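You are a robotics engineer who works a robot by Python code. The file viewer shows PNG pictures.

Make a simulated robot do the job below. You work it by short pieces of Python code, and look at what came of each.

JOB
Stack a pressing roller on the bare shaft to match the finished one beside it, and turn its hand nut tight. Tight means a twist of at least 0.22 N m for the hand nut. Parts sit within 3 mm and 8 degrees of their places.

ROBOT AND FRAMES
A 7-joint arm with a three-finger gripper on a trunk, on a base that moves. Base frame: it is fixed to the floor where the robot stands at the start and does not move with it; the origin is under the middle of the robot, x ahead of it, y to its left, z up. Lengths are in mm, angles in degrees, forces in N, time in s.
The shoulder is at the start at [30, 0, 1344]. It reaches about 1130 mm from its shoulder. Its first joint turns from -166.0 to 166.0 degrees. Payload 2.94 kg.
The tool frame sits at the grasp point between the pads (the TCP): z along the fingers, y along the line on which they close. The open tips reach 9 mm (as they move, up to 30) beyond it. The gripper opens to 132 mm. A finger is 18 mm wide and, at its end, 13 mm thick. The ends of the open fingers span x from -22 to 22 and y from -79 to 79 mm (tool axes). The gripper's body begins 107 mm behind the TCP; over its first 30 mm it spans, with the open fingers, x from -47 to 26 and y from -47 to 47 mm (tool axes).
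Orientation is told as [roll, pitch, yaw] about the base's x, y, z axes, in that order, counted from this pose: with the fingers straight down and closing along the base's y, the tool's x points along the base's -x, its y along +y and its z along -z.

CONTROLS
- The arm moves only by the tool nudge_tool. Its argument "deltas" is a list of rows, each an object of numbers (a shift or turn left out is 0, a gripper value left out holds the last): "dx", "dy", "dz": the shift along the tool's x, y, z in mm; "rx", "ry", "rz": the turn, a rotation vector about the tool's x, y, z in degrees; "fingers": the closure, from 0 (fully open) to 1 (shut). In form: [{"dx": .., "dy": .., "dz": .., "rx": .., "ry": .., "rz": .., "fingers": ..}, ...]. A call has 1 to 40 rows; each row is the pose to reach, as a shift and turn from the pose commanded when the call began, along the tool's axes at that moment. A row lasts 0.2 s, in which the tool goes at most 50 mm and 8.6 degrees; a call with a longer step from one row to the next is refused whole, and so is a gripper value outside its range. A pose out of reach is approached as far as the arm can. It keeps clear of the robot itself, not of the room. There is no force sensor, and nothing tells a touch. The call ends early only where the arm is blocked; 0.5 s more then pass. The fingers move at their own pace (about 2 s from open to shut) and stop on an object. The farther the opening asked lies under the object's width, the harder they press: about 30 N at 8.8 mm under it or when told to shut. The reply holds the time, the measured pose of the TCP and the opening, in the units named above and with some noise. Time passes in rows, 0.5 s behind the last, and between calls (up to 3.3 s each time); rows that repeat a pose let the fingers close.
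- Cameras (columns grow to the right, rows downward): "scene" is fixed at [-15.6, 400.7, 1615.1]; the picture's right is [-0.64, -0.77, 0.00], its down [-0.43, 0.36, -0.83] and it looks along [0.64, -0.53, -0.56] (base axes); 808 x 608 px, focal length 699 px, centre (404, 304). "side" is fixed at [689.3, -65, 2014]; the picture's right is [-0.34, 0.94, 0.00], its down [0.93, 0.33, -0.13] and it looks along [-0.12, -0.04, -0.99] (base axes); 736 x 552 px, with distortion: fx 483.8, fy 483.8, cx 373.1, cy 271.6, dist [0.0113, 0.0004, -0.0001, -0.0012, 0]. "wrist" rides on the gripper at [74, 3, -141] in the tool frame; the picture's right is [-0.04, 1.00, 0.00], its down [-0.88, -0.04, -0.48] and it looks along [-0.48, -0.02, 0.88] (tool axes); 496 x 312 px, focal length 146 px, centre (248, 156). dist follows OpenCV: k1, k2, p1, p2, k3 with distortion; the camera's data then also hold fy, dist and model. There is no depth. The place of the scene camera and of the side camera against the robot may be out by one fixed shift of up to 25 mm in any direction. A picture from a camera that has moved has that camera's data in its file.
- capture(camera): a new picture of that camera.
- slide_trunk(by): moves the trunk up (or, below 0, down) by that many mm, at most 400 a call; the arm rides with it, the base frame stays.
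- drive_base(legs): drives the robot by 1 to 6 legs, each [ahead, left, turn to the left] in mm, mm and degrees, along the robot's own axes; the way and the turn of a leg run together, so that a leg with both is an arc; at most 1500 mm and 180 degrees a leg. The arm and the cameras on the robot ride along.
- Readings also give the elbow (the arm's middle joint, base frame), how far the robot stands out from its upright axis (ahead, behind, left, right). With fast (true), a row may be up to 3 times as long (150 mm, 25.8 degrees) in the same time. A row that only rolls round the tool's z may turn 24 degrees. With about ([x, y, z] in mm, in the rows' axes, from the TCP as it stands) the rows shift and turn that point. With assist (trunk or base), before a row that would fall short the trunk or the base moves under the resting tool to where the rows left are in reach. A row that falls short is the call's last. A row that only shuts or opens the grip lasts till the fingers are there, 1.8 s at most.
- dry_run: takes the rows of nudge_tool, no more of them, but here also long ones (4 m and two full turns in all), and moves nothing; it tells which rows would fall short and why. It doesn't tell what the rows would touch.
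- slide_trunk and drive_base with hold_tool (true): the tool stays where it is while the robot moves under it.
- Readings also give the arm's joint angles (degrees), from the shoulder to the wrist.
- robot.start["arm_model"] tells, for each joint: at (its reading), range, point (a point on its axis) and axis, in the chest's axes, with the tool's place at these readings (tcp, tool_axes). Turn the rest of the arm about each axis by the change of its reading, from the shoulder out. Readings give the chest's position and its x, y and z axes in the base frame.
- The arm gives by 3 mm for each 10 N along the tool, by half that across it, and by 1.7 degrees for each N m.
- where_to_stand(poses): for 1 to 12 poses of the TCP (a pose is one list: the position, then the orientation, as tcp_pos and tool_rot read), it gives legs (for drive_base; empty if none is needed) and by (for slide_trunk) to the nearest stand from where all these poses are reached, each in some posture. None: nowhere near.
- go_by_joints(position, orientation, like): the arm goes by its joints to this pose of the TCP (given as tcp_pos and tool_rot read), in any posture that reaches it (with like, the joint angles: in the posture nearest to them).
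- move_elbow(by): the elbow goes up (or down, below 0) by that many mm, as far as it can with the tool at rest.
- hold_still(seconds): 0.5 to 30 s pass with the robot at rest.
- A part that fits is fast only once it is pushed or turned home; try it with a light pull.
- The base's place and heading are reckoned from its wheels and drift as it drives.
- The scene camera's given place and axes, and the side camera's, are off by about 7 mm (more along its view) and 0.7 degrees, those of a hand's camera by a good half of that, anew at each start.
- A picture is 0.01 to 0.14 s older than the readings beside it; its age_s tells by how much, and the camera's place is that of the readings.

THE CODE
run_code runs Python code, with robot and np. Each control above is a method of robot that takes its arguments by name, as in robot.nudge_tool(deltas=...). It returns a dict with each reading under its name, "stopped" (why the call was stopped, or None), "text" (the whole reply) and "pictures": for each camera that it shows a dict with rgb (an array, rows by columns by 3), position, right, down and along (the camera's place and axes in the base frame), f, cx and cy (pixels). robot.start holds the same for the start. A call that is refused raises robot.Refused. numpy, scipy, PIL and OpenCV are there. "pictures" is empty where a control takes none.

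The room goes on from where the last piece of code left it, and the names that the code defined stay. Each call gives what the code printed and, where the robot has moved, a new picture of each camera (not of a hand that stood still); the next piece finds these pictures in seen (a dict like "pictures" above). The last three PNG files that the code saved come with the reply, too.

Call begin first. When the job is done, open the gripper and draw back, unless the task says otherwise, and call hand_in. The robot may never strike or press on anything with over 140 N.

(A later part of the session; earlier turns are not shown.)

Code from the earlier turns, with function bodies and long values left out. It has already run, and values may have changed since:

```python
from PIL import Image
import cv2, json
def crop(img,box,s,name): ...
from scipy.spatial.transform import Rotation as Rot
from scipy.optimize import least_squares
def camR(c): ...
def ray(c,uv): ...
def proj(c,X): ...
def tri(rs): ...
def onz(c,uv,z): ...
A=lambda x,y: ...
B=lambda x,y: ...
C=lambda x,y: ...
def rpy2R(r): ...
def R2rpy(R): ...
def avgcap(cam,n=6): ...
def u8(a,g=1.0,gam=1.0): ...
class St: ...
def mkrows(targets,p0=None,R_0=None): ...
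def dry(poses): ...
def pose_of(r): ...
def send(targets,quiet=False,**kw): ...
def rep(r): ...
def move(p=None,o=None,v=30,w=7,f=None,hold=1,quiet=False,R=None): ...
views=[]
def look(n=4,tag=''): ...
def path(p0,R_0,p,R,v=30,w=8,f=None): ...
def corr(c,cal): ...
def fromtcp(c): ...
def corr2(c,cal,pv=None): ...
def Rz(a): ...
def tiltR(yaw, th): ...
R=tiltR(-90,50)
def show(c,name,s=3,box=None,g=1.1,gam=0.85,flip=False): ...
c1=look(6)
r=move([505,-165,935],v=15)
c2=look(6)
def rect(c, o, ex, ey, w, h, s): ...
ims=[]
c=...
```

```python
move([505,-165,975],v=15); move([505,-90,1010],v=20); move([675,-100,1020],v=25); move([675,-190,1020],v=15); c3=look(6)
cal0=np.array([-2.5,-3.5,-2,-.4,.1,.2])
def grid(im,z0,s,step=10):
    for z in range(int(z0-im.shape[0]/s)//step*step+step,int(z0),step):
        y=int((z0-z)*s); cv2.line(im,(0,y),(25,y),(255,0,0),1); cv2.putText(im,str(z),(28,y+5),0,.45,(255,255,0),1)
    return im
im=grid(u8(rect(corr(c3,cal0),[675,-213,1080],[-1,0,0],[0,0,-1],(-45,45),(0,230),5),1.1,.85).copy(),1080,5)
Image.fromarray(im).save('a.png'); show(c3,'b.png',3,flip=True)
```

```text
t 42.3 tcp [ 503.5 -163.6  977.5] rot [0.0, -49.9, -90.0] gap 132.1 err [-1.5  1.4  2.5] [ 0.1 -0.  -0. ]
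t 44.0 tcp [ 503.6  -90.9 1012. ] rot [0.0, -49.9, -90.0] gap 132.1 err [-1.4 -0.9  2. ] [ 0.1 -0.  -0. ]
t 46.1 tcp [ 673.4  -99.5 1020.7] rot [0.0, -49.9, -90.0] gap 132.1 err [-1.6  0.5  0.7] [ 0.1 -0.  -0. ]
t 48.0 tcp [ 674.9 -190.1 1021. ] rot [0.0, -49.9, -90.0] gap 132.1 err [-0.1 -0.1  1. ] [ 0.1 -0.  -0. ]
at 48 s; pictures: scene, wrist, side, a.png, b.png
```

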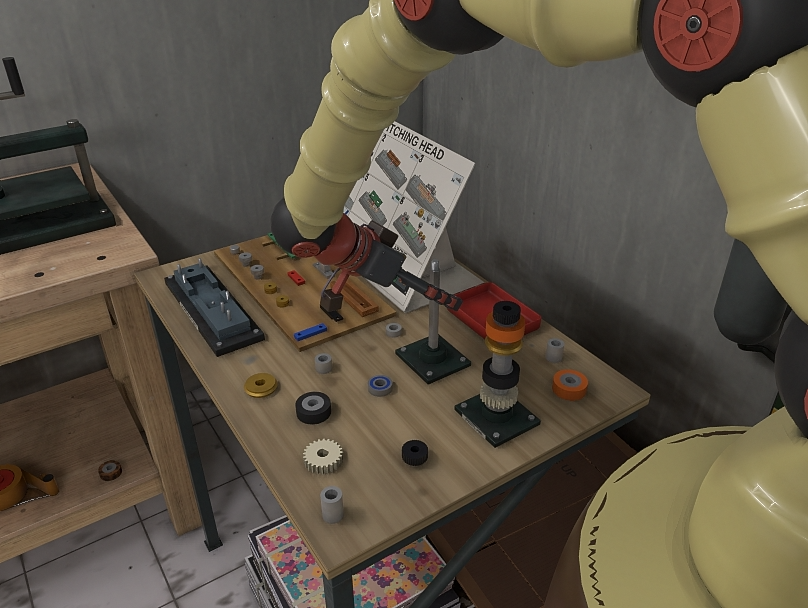

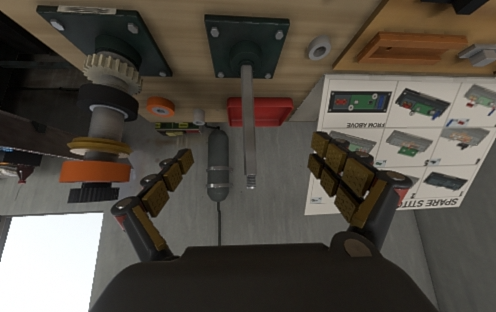

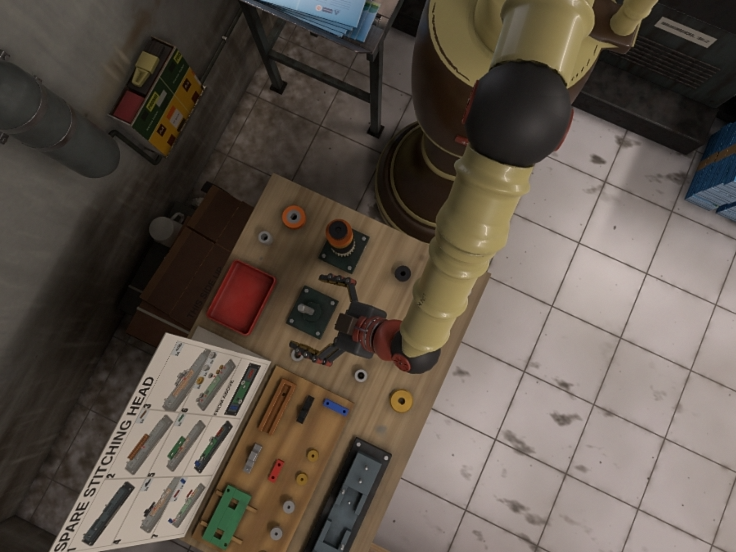

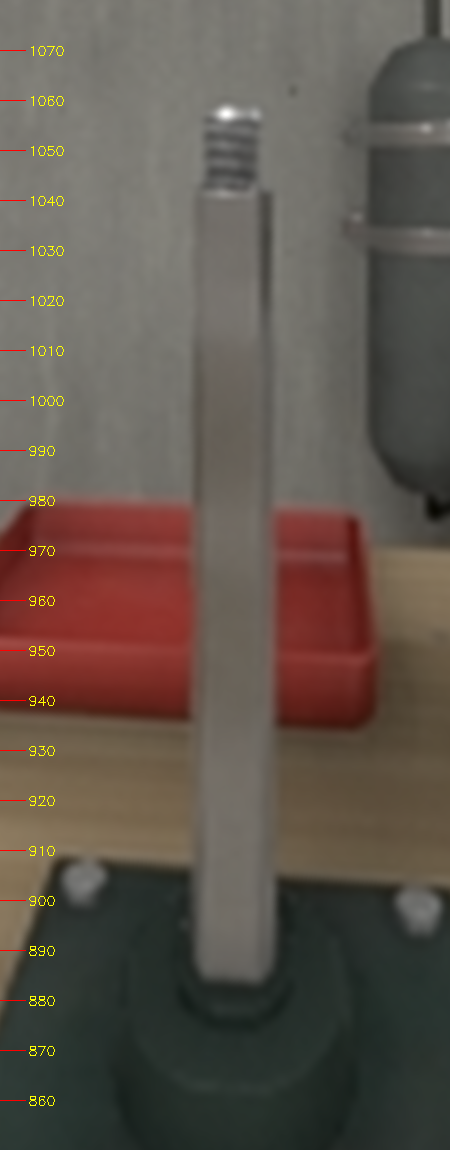

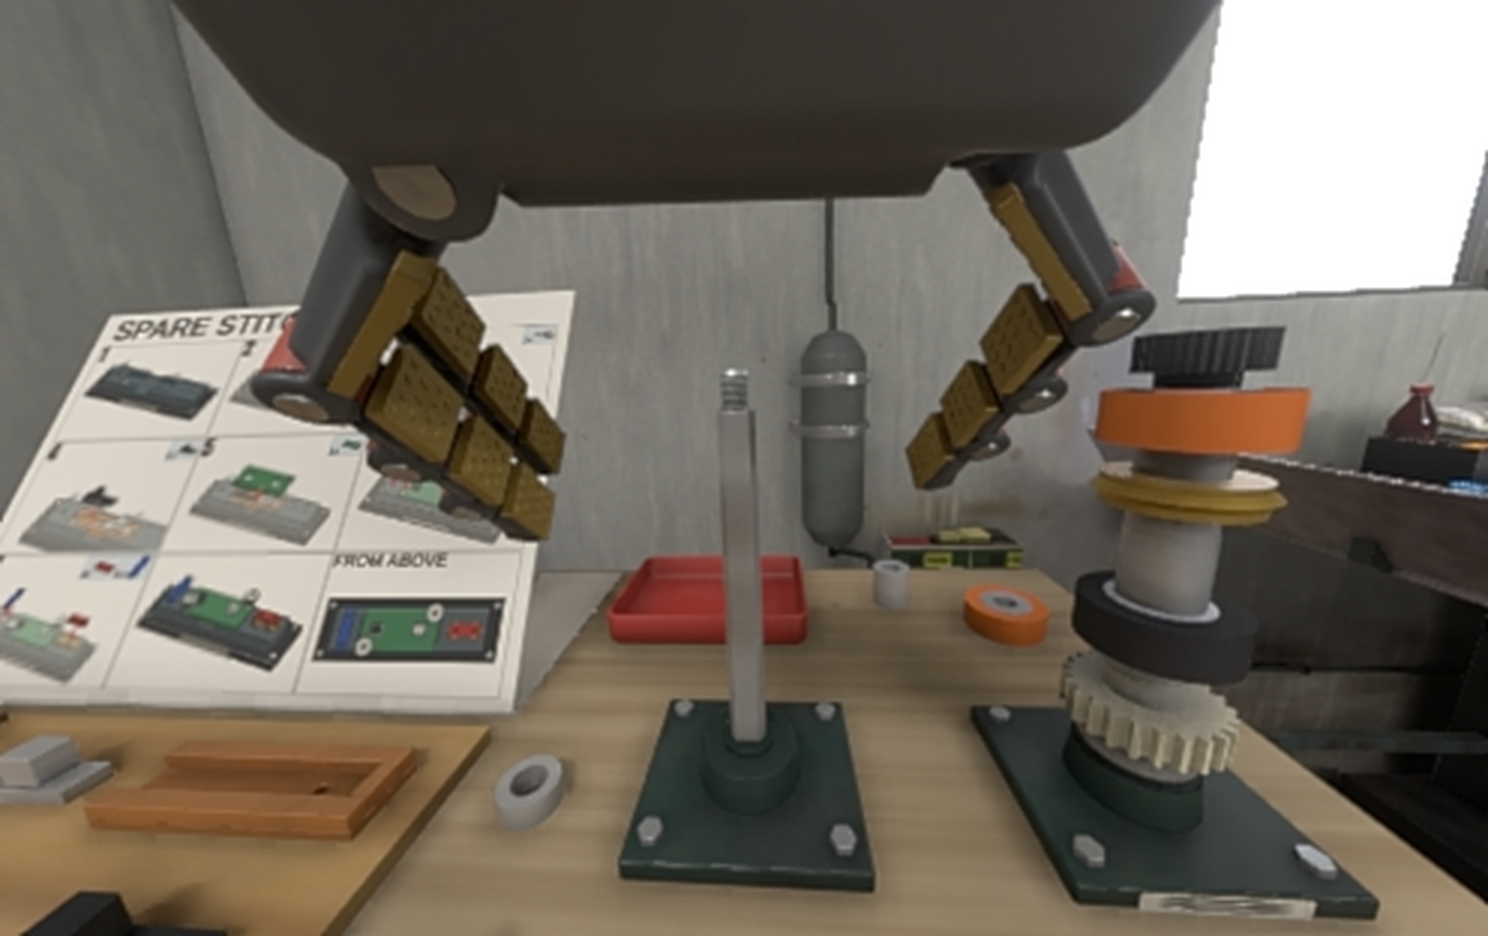

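```python
move([675,-90,1040],v=20); move([660,-40,1100],[0,0,-90]); move([660,-40,1100],[0,0,0]); move([660,-40,1100],[0,0,90])
move([672,-139,1040],v=20); c=look(4)
move([672,-139,995],v=15); c4=look(6); show(c4,'a.png',3)
```

```text
t 50.3 tcp [ 674.8  -89.5 1043. ] rot [0.0, -49.9, -90.0] gap 132.1 err [-0.2  0.5  3. ] [ 0.1 -0.  -0. ]
t 52.5 tcp [ 659.3  -40.  1101.7] rot [-0.1, -0.1, -90.1] gap 132.1 err [-0.7  0.   1.7] [-0.1  0.1 -0.1]
t 55.7 tcp [ 659.   -38.8 1101.5] rot [-0.1, 0.1, -0.1] gap 132.1 err [-1.   1.2  1.5] [-0.1  0.1 -0.1]
t 58.6 tcp [ 658.7  -39.1 1102.2] rot [0.0, -0.3, 90.2] gap 132.1 err [-1.3  0.9  2.2] [0.3 0.  0.2]
t 61.0 tcp [ 671.  -138.5 1040.6] rot [0.1, -0.4, 90.0] gap 132.1 err [-1.   0.5  0.6] [0.4 0.1 0. ]
t 62.8 tcp [ 671.4 -137.4  997.6] rot [-0.2, -0.1, 89.9] gap 132.1 err [-0.6  1.6  2.6] [ 0.1 -0.2 -0.1]
at 63 s; pictures: scene, wrist, side, a.png
```

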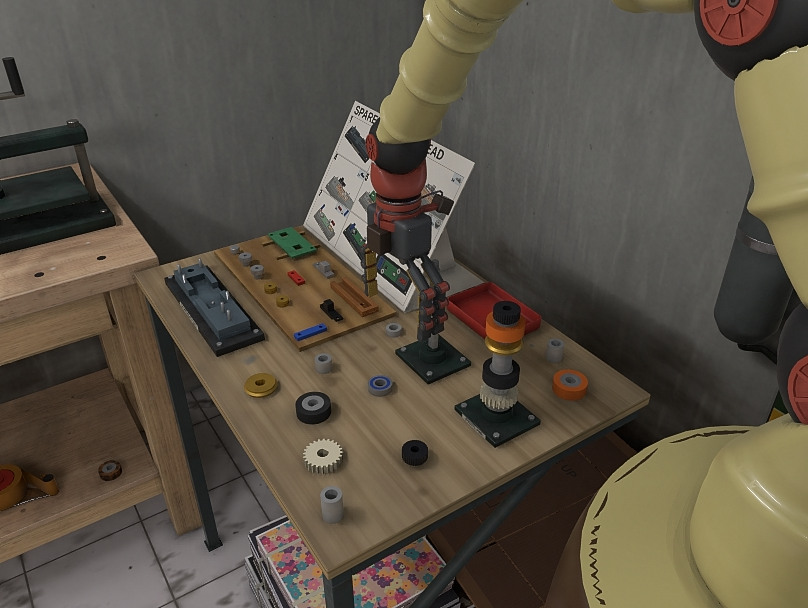

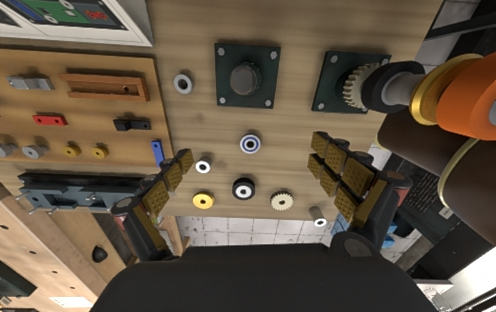

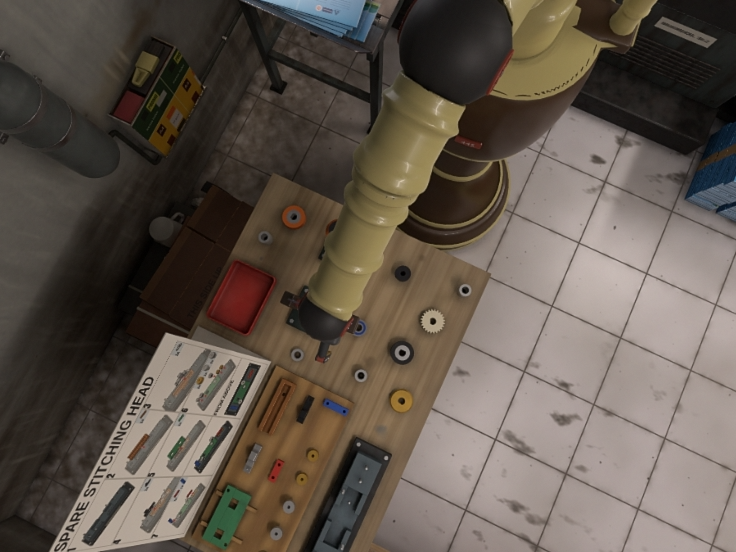

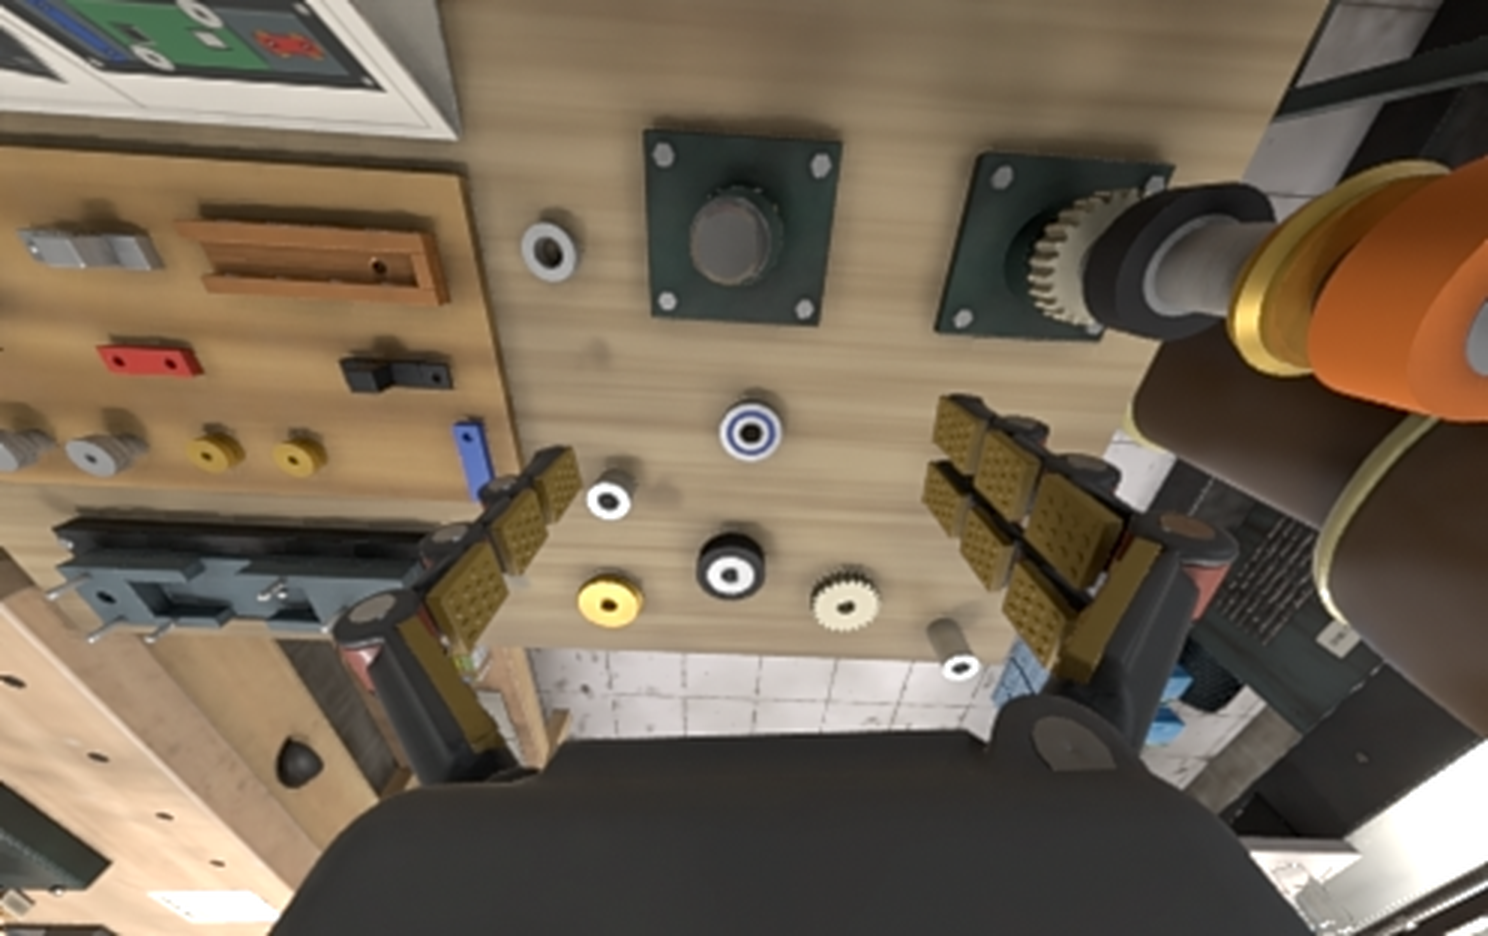

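```python
cs=[c4]
for p in ([674,-126,980],[674,-112,980],[695,-125,980],[654,-125,980]):
    move(p,v=15); cs.append(look(6))
def top(c,ctr,h=15,s=16):  # plan view: x up... picture right=+x, up=+y
    return rect(c,ctr,[1,0,0],[0,-1,0],(-h,h),(-h,h),s)
ims=[u8(top(corr(c,cal0),[674,-214,1042],15,16),1.6,.8) for c in cs[1:]]
Image.fromarray(np.vstack([np.hstack(ims[:2]),np.hstack(ims[2:])])).save('a.png')
```

```text
t 64.2 tcp [ 673.1 -124.6  981.5] rot [-0.2, -0.1, 89.9] gap 132.1 err [-0.9  1.4  1.5] [ 0.1 -0.2 -0.1]
t 65.4 tcp [ 673.5 -109.6  981.7] rot [-0.2, -0.1, 89.9] gap 132.1 err [-0.5  2.4  1.7] [ 0.1 -0.2 -0.1]
t 67.0 tcp [ 693.5 -125.2  982.2] rot [-0.2, -0.1, 89.8] gap 132.1 err [-1.5 -0.2  2.2] [ 0.1 -0.2 -0.2]
t 68.4 tcp [ 654.3 -123.1  982.5] rot [-0.3, -0.1, 89.9] gap 132.1 err [0.3 1.9 2.5] [ 0.1 -0.3 -0.1]
at 69 s; pictures: scene, wrist, side, a.png
```

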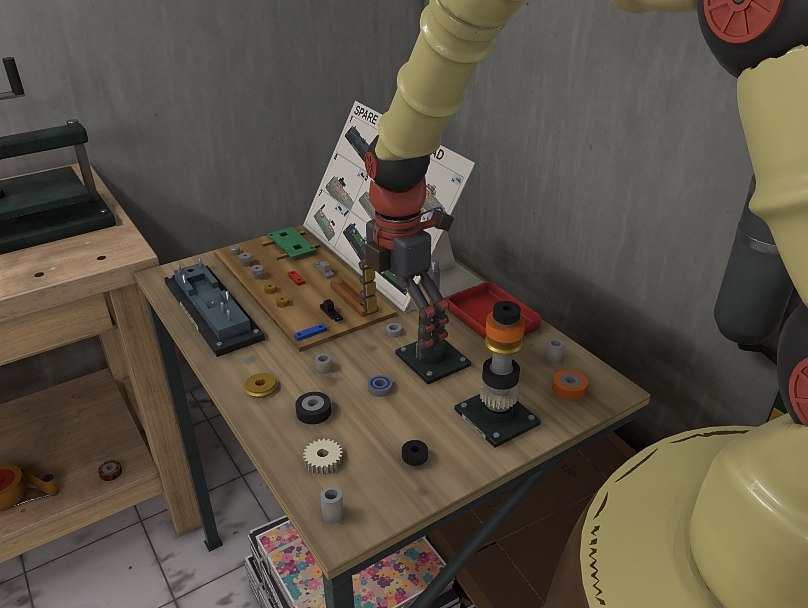

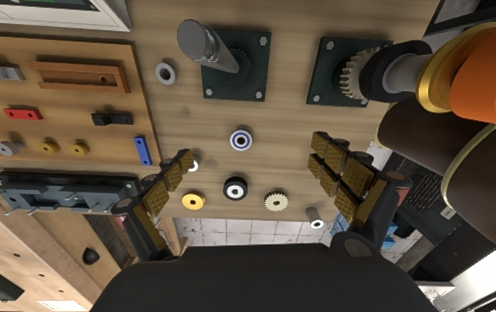

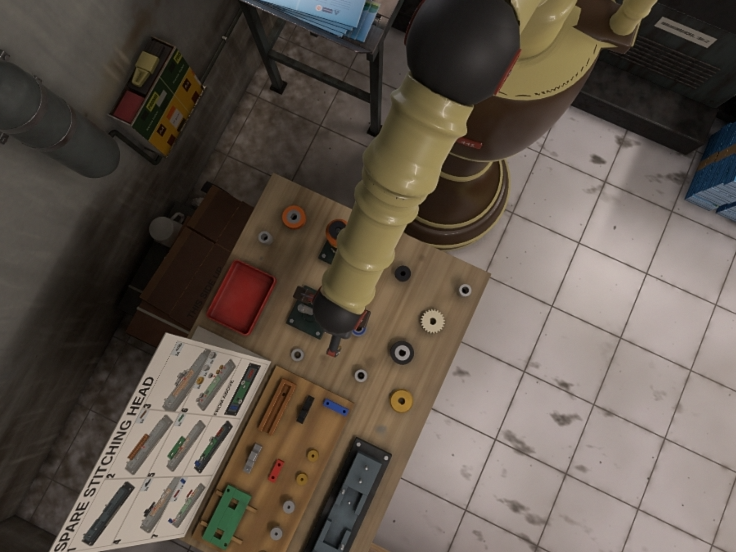

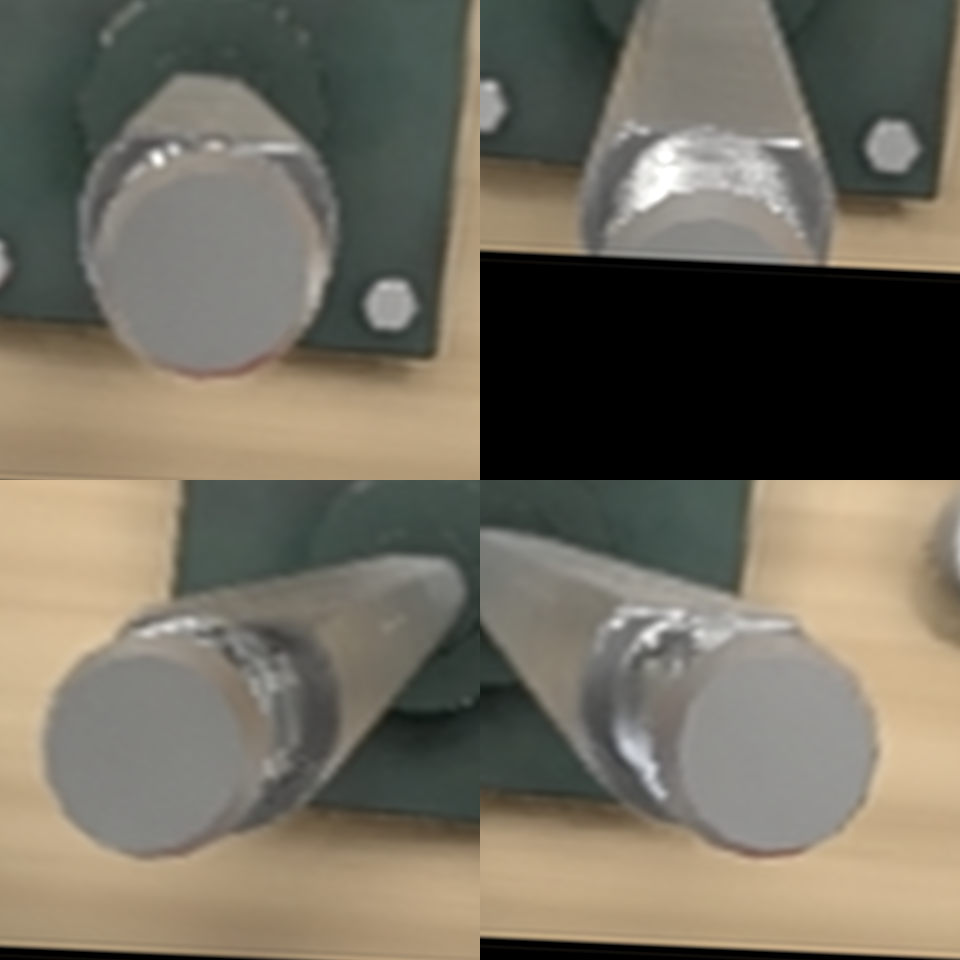

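```python
from scipy.ndimage import map_coordinates, gaussian_filter1d, spline_filter
def chan(c,kind):
    a=c['rgb'].astype(float)
    if kind=='L': return a@np.array([.299,.587,.114])
    if kind=='BR': return a[...,2]-a[...,0]
    if kind=='RB': return a[...,0]-a[...,2]
    if kind=='B': return a[...,2]
def samp(c,im,Xs):
    uv=proj(c,Xs.reshape(-1,3))-.5
    return map_coordinates(im,[uv[:,1],uv[:,0]],order=3,mode='nearest').reshape(Xs.shape[:-1])
def edges(c,im,ctr,r,pol,win,angs,ex=np.array([1.,0,0]),ey=np.array([0,1.,0])):
    rr=r+np.arange(-win,win+.01,.1)
    dirs=np.cos(angs)[:,None]*ex+np.sin(angs)[:,None]*ey
    Xs=np.array(ctr)+dirs[:,None,:]*rr[None,:,None]
    g=gaussian_filter1d(samp(c,im,Xs),3,axis=1,order=1,mode='nearest')*10
    g=np.abs(g) if pol==0 else g*pol
    k=g.argmax(1); return rr[k],g.max(1)*((k>1)&(k<len(rr)-2))
def circ(c,kind,ctr,r,pol,wins=(3,2,1.5),angs=None,ex=np.array([1.,0,0]),ey=np.array([0,1.,0]),fixr=False):
    im=chan(c,kind); ctr=np.array(ctr,float)
    if angs is None: angs=np.radians(np.arange(0,360,5.))
    for w in wins:
        rr,g=edges(c,im,ctr,r,pol,w,angs,ex,ey); ok=g>0.2*np.median(g)
        if ok.sum()<10: return None
        x=rr*np.cos(angs);y=rr*np.sin(angs)
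        f=lambda p:(np.hypot(x-p[0],y-p[1])-(r if fixr else p[2]))[ok]
        s=least_squares(f,[0,0,r],loss='cauchy',f_scale=.3)
        ctr=ctr+s.x[0]*ex+s.x[1]*ey; r=r if fixr else s.x[2]
    return ctr,r,np.mean(np.abs(s.fun)<.6)*ok.mean(),np.median(g)
XF={'bearing':[671.5,-95.5,872],'black':[692,18.5,882],'orange':[478,-328,882],'sp1':[777,-205.5,873],'sp2':[769.5,-53,883],'sp3':[547,-375,891],'sp4':[510,106,900],'nut':[519,-40,881],'gear':[600,62,876],'brass':[793,53,873],
'b1':[638.5,-171.5,872],'b2':[632,-240,872],'b3':[716.5,-181,872],'b4':[709,-249,872],'s1':[470,-154.5,872],'s2':[547.5,-163,872],'s3':[463,-222,872],'s4':[540.5,-230.5,872]}
names=list(XF)
def sheet(VV,XF,h=30,s=2):
    return np.vstack([np.hstack([u8(top(c,XF[k],h,s),1.1,.85) for k in names]) for c in VV])
VV=[corr(v,cal0) for v in views]
print(len(VV))
Image.fromarray(sheet(VV,XF,25,2)).save('a.png')
```

```text
18
at 69 s; pictures: a.png
```

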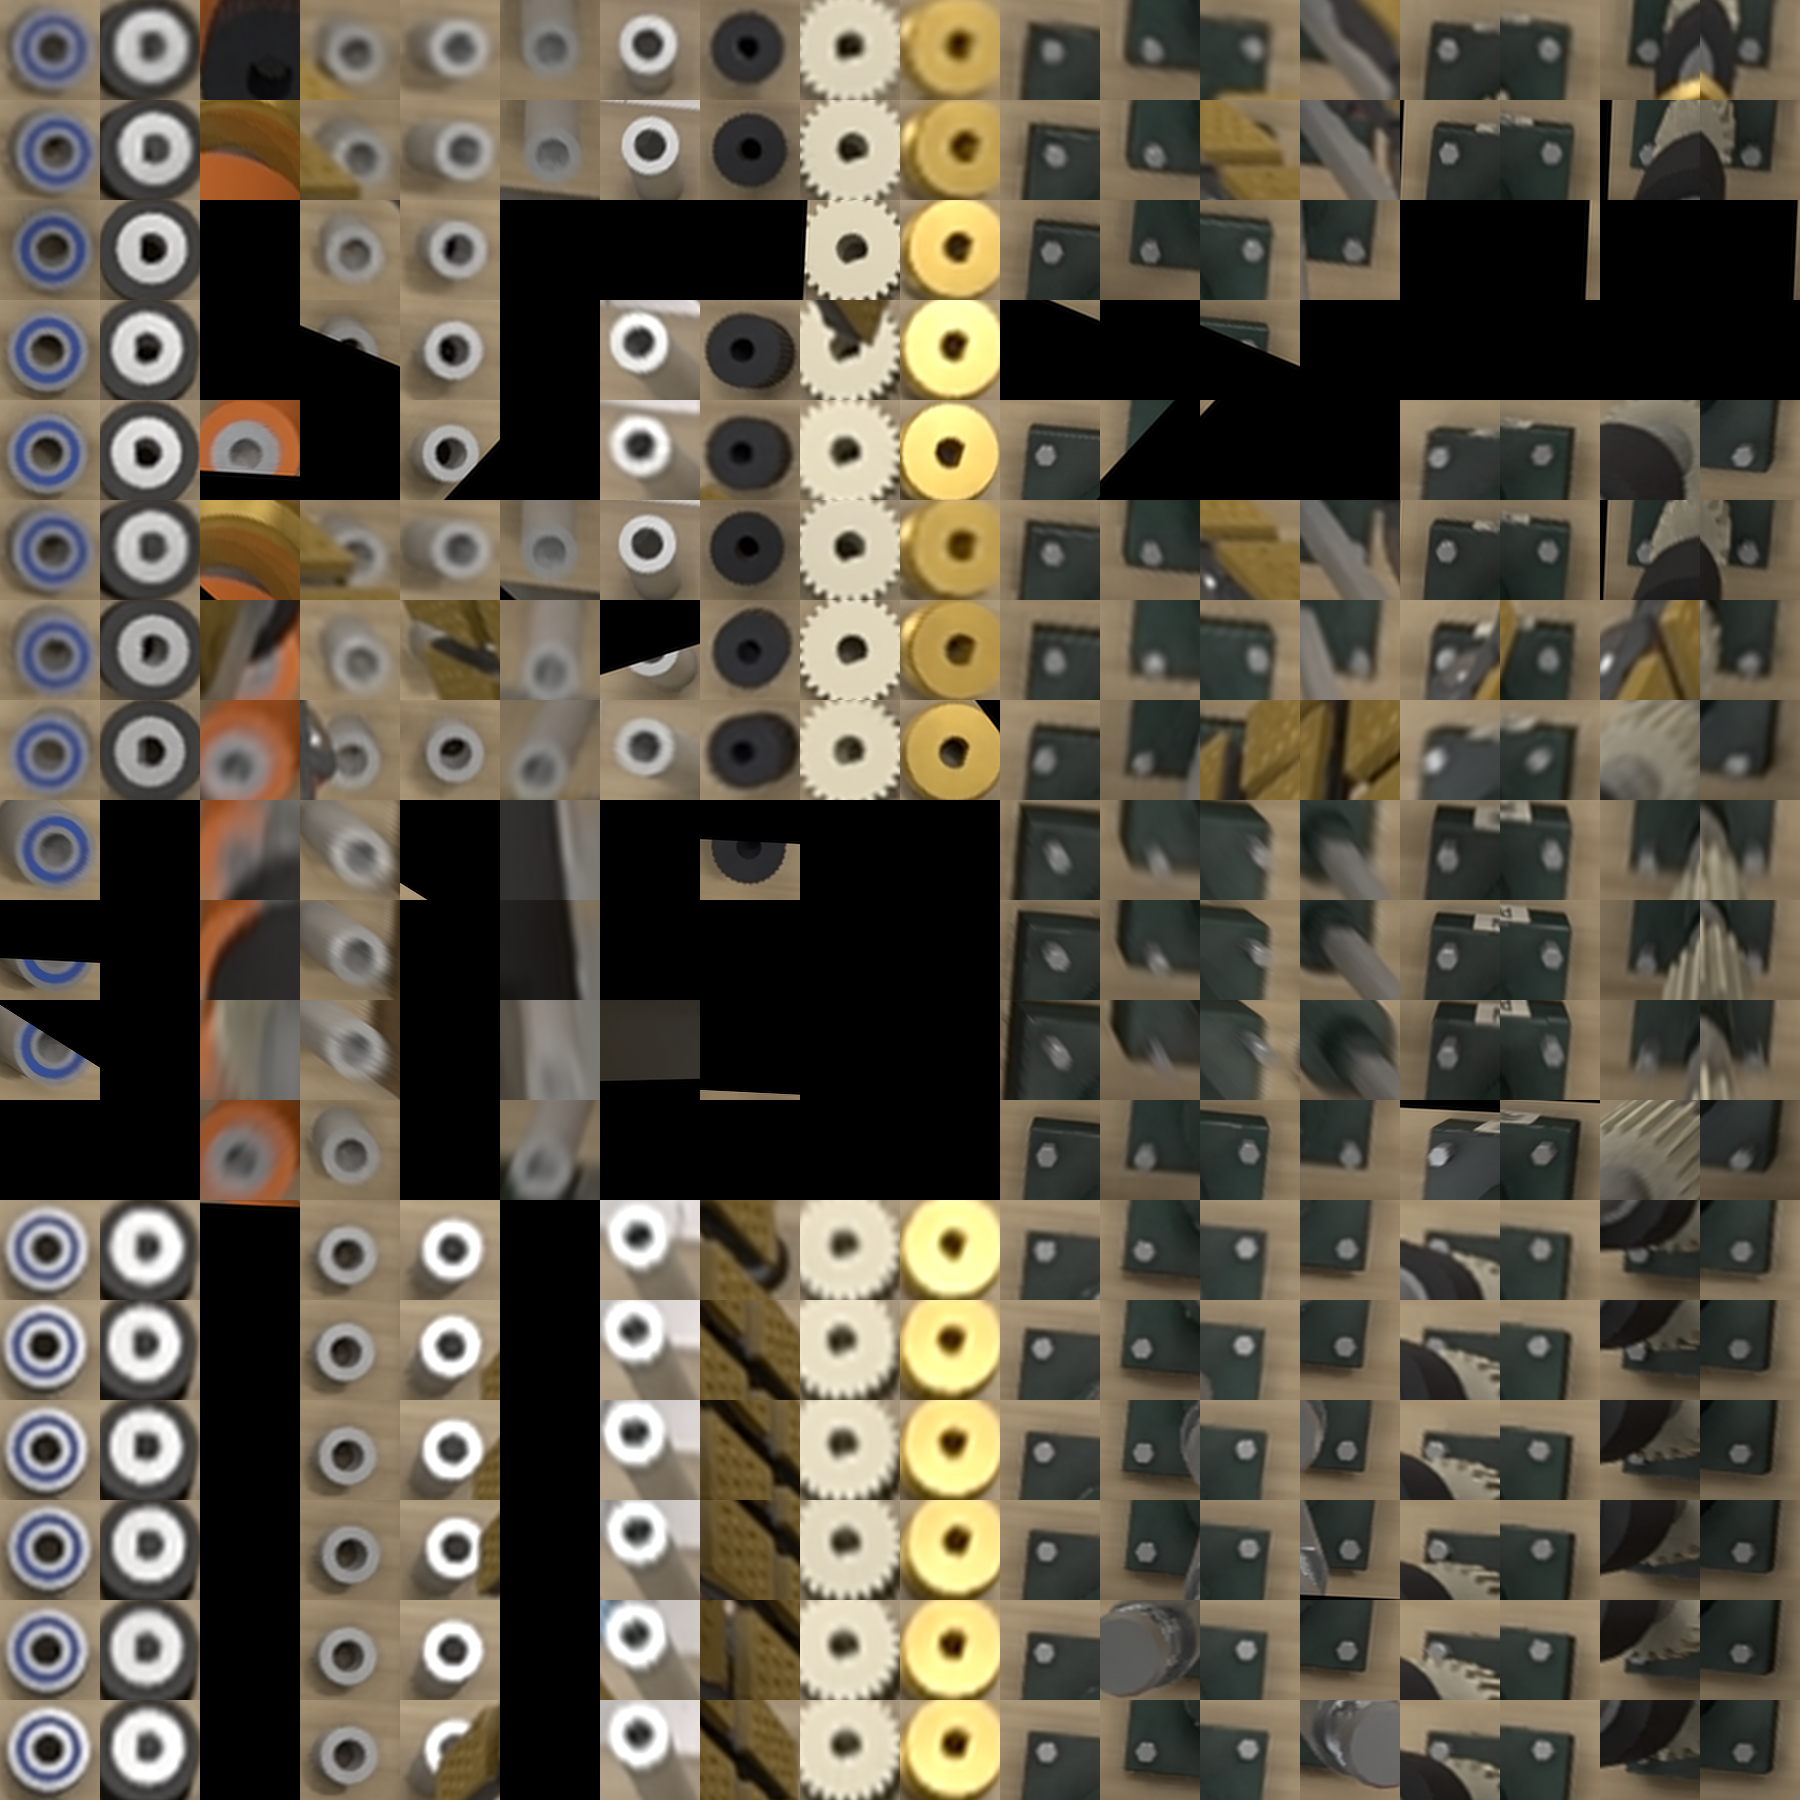

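```python
def dfit(c,kind,ctr,ang,r=8.5,fl=6.0,pol=1,free=False,ex=np.array([1.,0,0]),ey=np.array([0,1.,0]),wins=(4,3,3)):
    im=chan(c,kind); ctr=np.array(ctr,float); angs=np.radians(np.arange(0,360,4.))
    for w in wins:
        rr,g=edges(c,im,ctr,(r+fl)/2,pol,w,angs,ex,ey); ok=g>0.2*np.median(g)
        x=rr*np.cos(angs);y=rr*np.sin(angs)
        def f(p):
            a=np.radians(p[2]); r_,f_=(p[3],p[4]) if free else (r,fl)
            return np.maximum(np.hypot(x-p[0],y-p[1])-r_,(x-p[0])*np.cos(a)+(y-p[1])*np.sin(a)-f_)[ok]
        best=None
        for a0 in ([ang] if ang is not None else range(0,360,45)):
            s=least_squares(f,[0,0,a0]+([r,fl] if free else []),loss='cauchy',f_scale=.3,x_scale=[1,1,10]+([1,1] if free else []))
            if best is None or s.cost<best.cost: best=s
        s=best; ctr=ctr+s.x[0]*ex+s.x[1]*ey
        if free: r,fl=s.x[3:5]
    return ctr,(s.x[2]+180)%360-180,r,fl,np.mean(np.abs(s.fun)<.5)
valid={0:'bearing black sp1 sp2 sp3 sp4 nut gear brass b1 b2 b3 s1 s2 s4',1:'bearing black sp1 sp2 sp3 sp4 nut gear brass b1 b2 s1 s2 s4',2:'bearing black sp1 sp2 gear brass b1 b2 b3 b4',
3:'bearing black sp2 sp4 nut brass',4:'bearing black orange sp2 sp4 nut gear brass b1 s1 s2 s4',5:'bearing black sp2 sp3 sp4 nut gear brass b1 b2 s1 s2 s4',6:'bearing black sp1 sp3 nut gear brass b1 b2 b3 b4 s2',
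7:'bearing black orange sp1 sp2 sp3 sp4 nut gear brass b1 b2 s1 s2 s4',8:'bearing sp1 s1 s2',9:'sp1 s1 s2',10:'bearing sp1 s1 s2',11:'orange sp1 sp3 b1 b2 b3 b4 s1 s2',
12:'bearing black sp1 sp2 sp4 gear brass b1 b2 b3 b4 s2 s4',13:'bearing black sp1 sp2 sp4 gear brass b1 b2 b3 b4 s2 s4',14:'bearing black sp1 sp2 sp4 gear brass b1 b2 b3 b4 s2 s4',15:'bearing black sp1 sp2 sp4 gear brass b1 b2 b3 b4 s2 s4',16:'bearing black sp1 sp2 sp4 gear brass b1 b3 b4 s2 s4',17:'bearing black sp1 sp4 gear brass b1 b2 b3 s2 s4'}
spec={'bearing':('BR',16,-1),'black':('L',17,-1),'orange':('RB',17,1),'nut':('L',6,1)}
for k in ['sp1','sp2','sp3','sp4']: spec[k]=('L',8.5,1)
for k in 'b1 b2 b3 b4 s1 s2 s3 s4'.split(): spec[k]=('L',4.6,-1)
def coarse(c,kind,ctr,r,pol,rad=7):
    im=chan(c,kind); angs=np.radians(np.arange(0,360,10.)); dirs=np.c_[np.cos(angs),np.sin(angs),0*angs]
    g=np.arange(-rad,rad+.1,.7); G=np.array([[a,b,0] for a in g for b in g])+ctr
    sc=pol*(samp(c,im,G[:,None]+dirs*(r+1.2))-samp(c,im,G[:,None]+dirs*(r-1.2)))
    return G[(np.sign(sc)*np.sqrt(np.abs(sc))).mean(1).argmax()]
def feat(c,k,X0,rad=7):
    if k in('gear','brass'):
        x=coarse(c,'L',X0,8,1,rad); o=dfit(c,'L',x,None); return o[0],o[1],o[4]
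    kind,r,pol=spec[k]; x=coarse(c,kind,X0,r,pol,rad); o=circ(c,kind,x,r,pol,wins=(2,1.5))
    return None if o is None else (o[0],o[1],o[2])
def getobs(VV,XF,valid,rad=7,pr=False):
    O=[]
    for i,s in valid.items():
        line=''
        for k in s.split():
            o=feat(VV[i],k,np.array(XF[k],float),rad)
            if o is None: continue
            line+=f' {k}:{o[1]:.1f}/{o[2]:.1f}'
            if o[2]>.5: O.append((i,k,proj(VV[i],o[0])[0]))
        if pr: print(i,line)
    return O
O=getobs(VV,XF,valid,pr=True)
def fused(v):
    d=fromtcp(v); d['position']=(d['position']+v['position'])/2
    U,_,Vt=np.linalg.svd(camR(d)+camR(v)); d['right'],d['down'],d['along']=U@Vt
    return d
from scipy.sparse import lil_matrix
def BA(O,Vs,XF,sp=.6,sr=.1,spx=.2,fixf=False):
    nv=len(Vs); ks=sorted(set(o[1] for o in O)); byv=[[o for o in O if o[0]==i] for i in range(nv)]
    idx=[np.array([ks.index(o[1]) for o in b],int) for b in byv]; uv=[np.array([o[2] for o in b]).reshape(-1,2) for b in byv]
    def res(x):
        pv=x[8:8+6*nv].reshape(-1,6); XX=x[8+6*nv:].reshape(-1,3)
        out=[((proj(corr2(Vs[i],x[:8],pv[i]),XX[idx[i]])-uv[i])/spx).ravel() for i in range(nv) if len(idx[i])]
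        return np.concatenate(out+[x[:3]/4,x[3:6]/.5,x[6:8]/(1e-5 if fixf else .03),(pv[:,:3]/sp).ravel(),(pv[:,3:]/sr).ravel(),((XX-np.array([XF[k] for k in ks]))/50).ravel()])
    s=least_squares(res,np.r_[np.zeros(8+6*nv),np.array([XF[k] for k in ks]).ravel()],x_scale='jac',loss='soft_l1')
    n=2*len(O); cov=np.linalg.inv(s.jac.T@s.jac)
    print('cal',s.x[:6],s.x[6:8]*100,'sd',np.sqrt(np.diag(cov))[:6],'rms px',np.std(s.fun[:n])*spx,'med',np.median(np.abs(s.fun[:n]))*spx)
    pv=s.x[8:8+6*nv].reshape(-1,6); print('pv rms',pv.std(0))
    return s.x[:8],pv,dict(zip(ks,s.x[8+6*nv:].reshape(-1,3)))
for nm,Vs in [('cam',views),('tcp',[fromtcp(v) for v in views]),('fused',[fused(v) for v in views])]:
    print(nm); cal,pv,XB=BA(O,Vs,XF)
for k in XB: print(k,XB[k])
```

```text
0  bearing:17.9/1.0 black:17.9/1.0 sp1:7.7/1.0 sp2:7.8/0.9 sp3:8.0/0.9 sp4:7.7/1.0 nut:5.2/0.8 gear:-113.0/0.6 brass:44.0/0.6 b1:4.9/0.9 b2:4.9/0.8 b3:4.4/0.9 s1:4.9/1.0 s2:5.0/1.0 s4:5.0/1.0
1  bearing:17.5/1.0 black:17.9/1.0 sp1:8.0/0.9 sp2:7.8/1.0 sp3:8.3/0.9 sp4:8.0/1.0 nut:5.3/1.0 gear:-59.8/0.6 brass:-20.7/0.6 b1:4.9/0.9 b2:5.0/1.0 s1:4.7/1.0 s2:4.9/0.9 s4:4.7/1.0
2  bearing:16.6/1.0 black:17.4/1.0 sp1:8.0/1.0 sp2:7.7/1.0 gear:-70.1/0.6 brass:48.5/0.6 b1:5.1/1.0 b2:4.9/0.9 b3:5.0/1.0 b4:5.0/0.9
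3  bearing:16.5/1.0 black:17.6/1.0 sp2:7.8/1.0 sp4:7.7/1.0 nut:6.0/1.0 brass:40.9/0.7
4  bearing:16.4/1.0 black:17.4/1.0 orange:17.4/0.7 sp2:7.9/1.0 sp4:7.6/1.0 nut:5.6/1.0 gear:-151.0/0.6 brass:62.4/0.6 b1:4.8/1.0 s1:4.7/0.9 s2:4.8/0.9 s4:4.7/0.9
5  bearing:17.5/1.0 black:17.8/1.0 sp2:8.0/1.0 sp3:8.2/0.9 sp4:8.0/1.0 nut:5.3/0.8 gear:-53.6/0.5 brass:-7.6/0.5 b1:5.1/1.0 b2:5.2/0.7 s1:4.9/1.0 s2:4.9/1.0 s4:4.9/0.9
6  bearing:17.7/1.0 black:17.5/1.0 sp1:8.1/0.9 sp3:8.3/1.0 nut:6.0/1.0 gear:-85.3/0.5 brass:-18.1/0.6 b1:5.2/1.0 b2:3.2/0.7 b3:5.4/0.9 b4:4.5/0.8 s2:5.0/1.0
7  bearing:17.5/1.0 black:17.3/1.0 orange:17.1/0.9 sp1:8.1/0.8 sp2:8.0/1.0 sp3:8.2/1.0 sp4:7.8/1.0 nut:5.6/1.0 gear:-91.3/0.5 brass:-18.5/0.6 b1:5.5/0.8 b2:4.6/1.0 s1:4.1/0.7 s2:4.9/0.8 s4:4.3/0.8
8  bearing:16.7/0.8 sp1:7.8/0.8 s1:5.2/0.9 s2:5.1/0.8
9  sp1:8.1/0.8 s1:4.9/1.0 s2:4.9/1.0
10  bearing:16.5/0.6 sp1:7.9/0.5 s1:5.1/1.0 s2:5.1/0.8
11  orange:17.4/0.8 sp1:8.2/1.0 sp3:7.8/0.8 b1:4.9/1.0 b2:5.0/0.8 b3:4.9/1.0 b4:5.0/0.8 s1:4.5/0.9 s2:4.8/0.9
12  bearing:17.6/1.0 black:18.0/1.0 sp1:7.8/1.0 sp2:7.4/1.0 sp4:6.9/1.0 gear:40.4/0.6 brass:-43.4/0.5 b1:4.9/0.9 b2:4.7/0.9 b3:4.8/1.0 b4:4.8/1.0 s2:4.8/1.0 s4:4.9/1.0
13  bearing:17.4/1.0 black:18.0/1.0 sp1:7.9/1.0 sp2:7.5/1.0 sp4:7.7/1.0 gear:16.9/0.6 brass:75.4/0.6 b1:4.7/1.0 b2:4.7/1.0 b3:4.6/1.0 b4:4.8/1.0 s2:4.8/1.0 s4:4.8/1.0
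14  bearing:17.1/1.0 black:18.0/1.0 sp1:8.0/1.0 sp2:7.6/1.0 sp4:7.5/1.0 gear:-7.4/0.6 brass:86.5/0.6 b1:4.8/1.0 b2:4.7/1.0 b3:4.6/1.0 b4:4.7/1.0 s2:4.7/1.0 s4:4.7/1.0
15  bearing:17.1/1.0 black:18.0/1.0 sp1:8.1/1.0 sp2:7.5/1.0 sp4:7.6/1.0 gear:-147.7/0.6 brass:107.6/0.5 b1:4.6/1.0 b2:4.8/1.0 b3:4.7/1.0 b4:4.8/1.0 s2:4.8/1.0 s4:4.8/1.0
16  bearing:17.1/1.0 black:18.0/0.9 sp1:7.9/1.0 sp2:7.5/1.0 sp4:7.4/0.9 gear:-141.8/0.6 brass:43.4/0.6 b1:4.7/1.0 b3:4.7/1.0 b4:4.7/1.0 s2:4.8/1.0 s4:4.6/1.0
17  bearing:17.0/1.0 black:18.0/1.0 sp1:7.9/1.0 sp4:7.3/0.9 gear:-137.3/0.7 brass:-92.8/0.6 b1:4.7/1.0 b2:4.8/1.0 b3:4.7/1.0 s2:4.6/1.0 s4:4.7/1.0
cam
cal [-3.12 -1.84  0.17  0.23 -0.09  0.38] [0.12 0.08] sd [0.34 0.63 0.71 0.06 0.08 0.09] rms px 0.13668558563329536 med 0.04905843893874362
pv rms [0.43 0.51 0.44 0.04 0.04 0.04]
tcp
cal [-3.15 -2.18  0.98  0.22 -0.07  0.38] [0.19 0.06] sd [0.33 0.65 0.71 0.06 0.08 0.1 ] rms px 0.13485175224056664 med 0.049662062024182774
pv rms [0.42 0.36 0.45 0.03 0.05 0.04]
fused
cal [-3.14 -2.06  0.6   0.23 -0.08  0.37] [0.15 0.07] sd [0.31 0.61 0.68 0.06 0.07 0.09] rms px 0.1352867453140516 med 0.04949600208271221
pv rms [0.3  0.32 0.33 0.02 0.04 0.04]
b1 [ 637.61 -172.79  873.61]
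b2 [ 630.51 -240.52  873.35]
b3 [ 715.36 -180.95  873.57]
b4 [ 708.33 -248.71  873.13]
bearing [671.47 -96.16 872.63]
black [691.97  17.72 880.52]
brass [795.41  51.54 873.43]
gear [600.67  61.04 874.74]
nut [517.98 -40.   880.93]
orange [ 474.24 -331.16  878.71]
s1 [ 468.6  -155.12  873.9 ]
s2 [ 546.23 -163.03  874.03]
s4 [ 538.99 -230.88  873.73]
sp1 [ 776.83 -208.54  872.44]
sp2 [771.73 -54.58 882.36]
sp3 [ 545.62 -374.95  890.78]
sp4 [509.84 106.83 900.24]
at 69 s; pictures: none, as the robot has not moved
```

```python
O2=[o for o in O if o[1] not in ('gear','brass')]
Vs=[fused(v) for v in views]
cal,pv,XB2=BA(O2,Vs,XF,sp=.45,sr=.07,fixf=True); XB.update(XB2)
VV=[corr2(v,cal,pv[i]) for i,v in enumerate(Vs)]
for k in XB: print(k,XB[k])
SH=np.mean([XB[k] for k in ['b1','b2','b3','b4']],0); SM=(XB['s1']+XB['s4'])/2; print(SH,SM)
e=XB['b3']-XB['b1']+XB['b4']-XB['b2']; e2=XB['b1']-XB['b2']+XB['b3']-XB['b4']; print(np.degrees(np.arctan2(e[1],e[0])),np.degrees(np.arctan2(e2[1],e2[0])))
# shaft tip
rs=[]
for i in (13,14,16,17):
    c=VV[i]; x=coarse(c,'L',np.array([SH[0],SH[1],1060]),5,-1,3)
    o=circ(c,'L',x,5,0,wins=(.7,.6)); print(i,o); rs.append(ray(c,proj(c,o[0])[0]))
print(tri(rs))
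ims=[]
for i in (14,15,16,17):
    im=u8(top(VV[i],[SH[0],SH[1],1044],15,16),1.6,.8).copy(); cv2.circle(im,(240,240),8*16,(255,0,0),1); ims.append(im)
Image.fromarray(np.vstack([np.hstack(ims[:2]),np.hstack(ims[2:])])).save('a.png')
ims=[grid(u8(rect(VV[i],[C_[0],C_[1],1080],[-1,0,0],[0,0,-1],(-40,40),(0,230),5),1.1,.85).copy(),1080,5) for i,C_ in ((9,SM),(10,SM),(11,SH))]
Image.fromarray(np.hstack(ims)).save('b.png')
```

```text
cal [-2.96 -2.1   0.94  0.22 -0.11  0.34] [0. 0.] sd [0.27 0.51 0.46 0.05 0.06 0.07] rms px 0.0820767763439428 med 0.041269401275130235
pv rms [0.27 0.29 0.27 0.03 0.03 0.03]
b1 [ 637.66 -172.86  873.55]
b2 [ 630.55 -240.61  873.35]
b3 [ 715.44 -181.    873.46]
b4 [ 708.41 -248.82  873.04]
bearing [671.5  -96.17 872.5 ]
black [691.97  17.81 880.46]
brass [795.41  51.54 873.43]
gear [600.67  61.04 874.74]
nut [517.94 -40.03 880.94]
orange [ 474.3  -331.4   878.76]
s1 [ 468.59 -155.17  873.97]
s2 [ 546.25 -163.14  874.  ]
s4 [ 539.02 -231.02  873.68]
sp1 [ 777.03 -208.62  872.24]
sp2 [771.81 -54.53 882.37]
sp3 [ 545.59 -375.47  890.81]
sp4 [509.75 106.77 900.29]
[ 673.01 -210.82  873.35] [ 503.8  -193.09  873.83]
-5.999405415757283 84.04855100860081
13 (array([ 673.41, -211.8 , 1060.  ]), np.float64(5.433884425374819), np.float64(0.9583333333333334), np.float64(19.008017158602954))
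14 (array([ 673.81, -209.32, 1060.  ]), np.float64(5.290634449433166), np.float64(0.5694444444444444), np.float64(11.609575375169658))
16 (array([ 675.53, -213.32, 1060.  ]), np.float64(4.910889332589983), np.float64(0.7638888888888888), np.float64(3.0415177342432678))
17 (array([ 675.69, -208.18, 1060.  ]), np.float64(5.162153608606282), np.float64(0.9444444444444444), np.float64(2.9189505638535915))
(array([ 674.64, -210.66, 1059.92]), [np.float64(1.6702258795265559), np.float64(1.548658551682171), np.float64(2.798834134231605), np.float64(2.687514264855904)])
at 69 s; pictures: a.png, b.png
```

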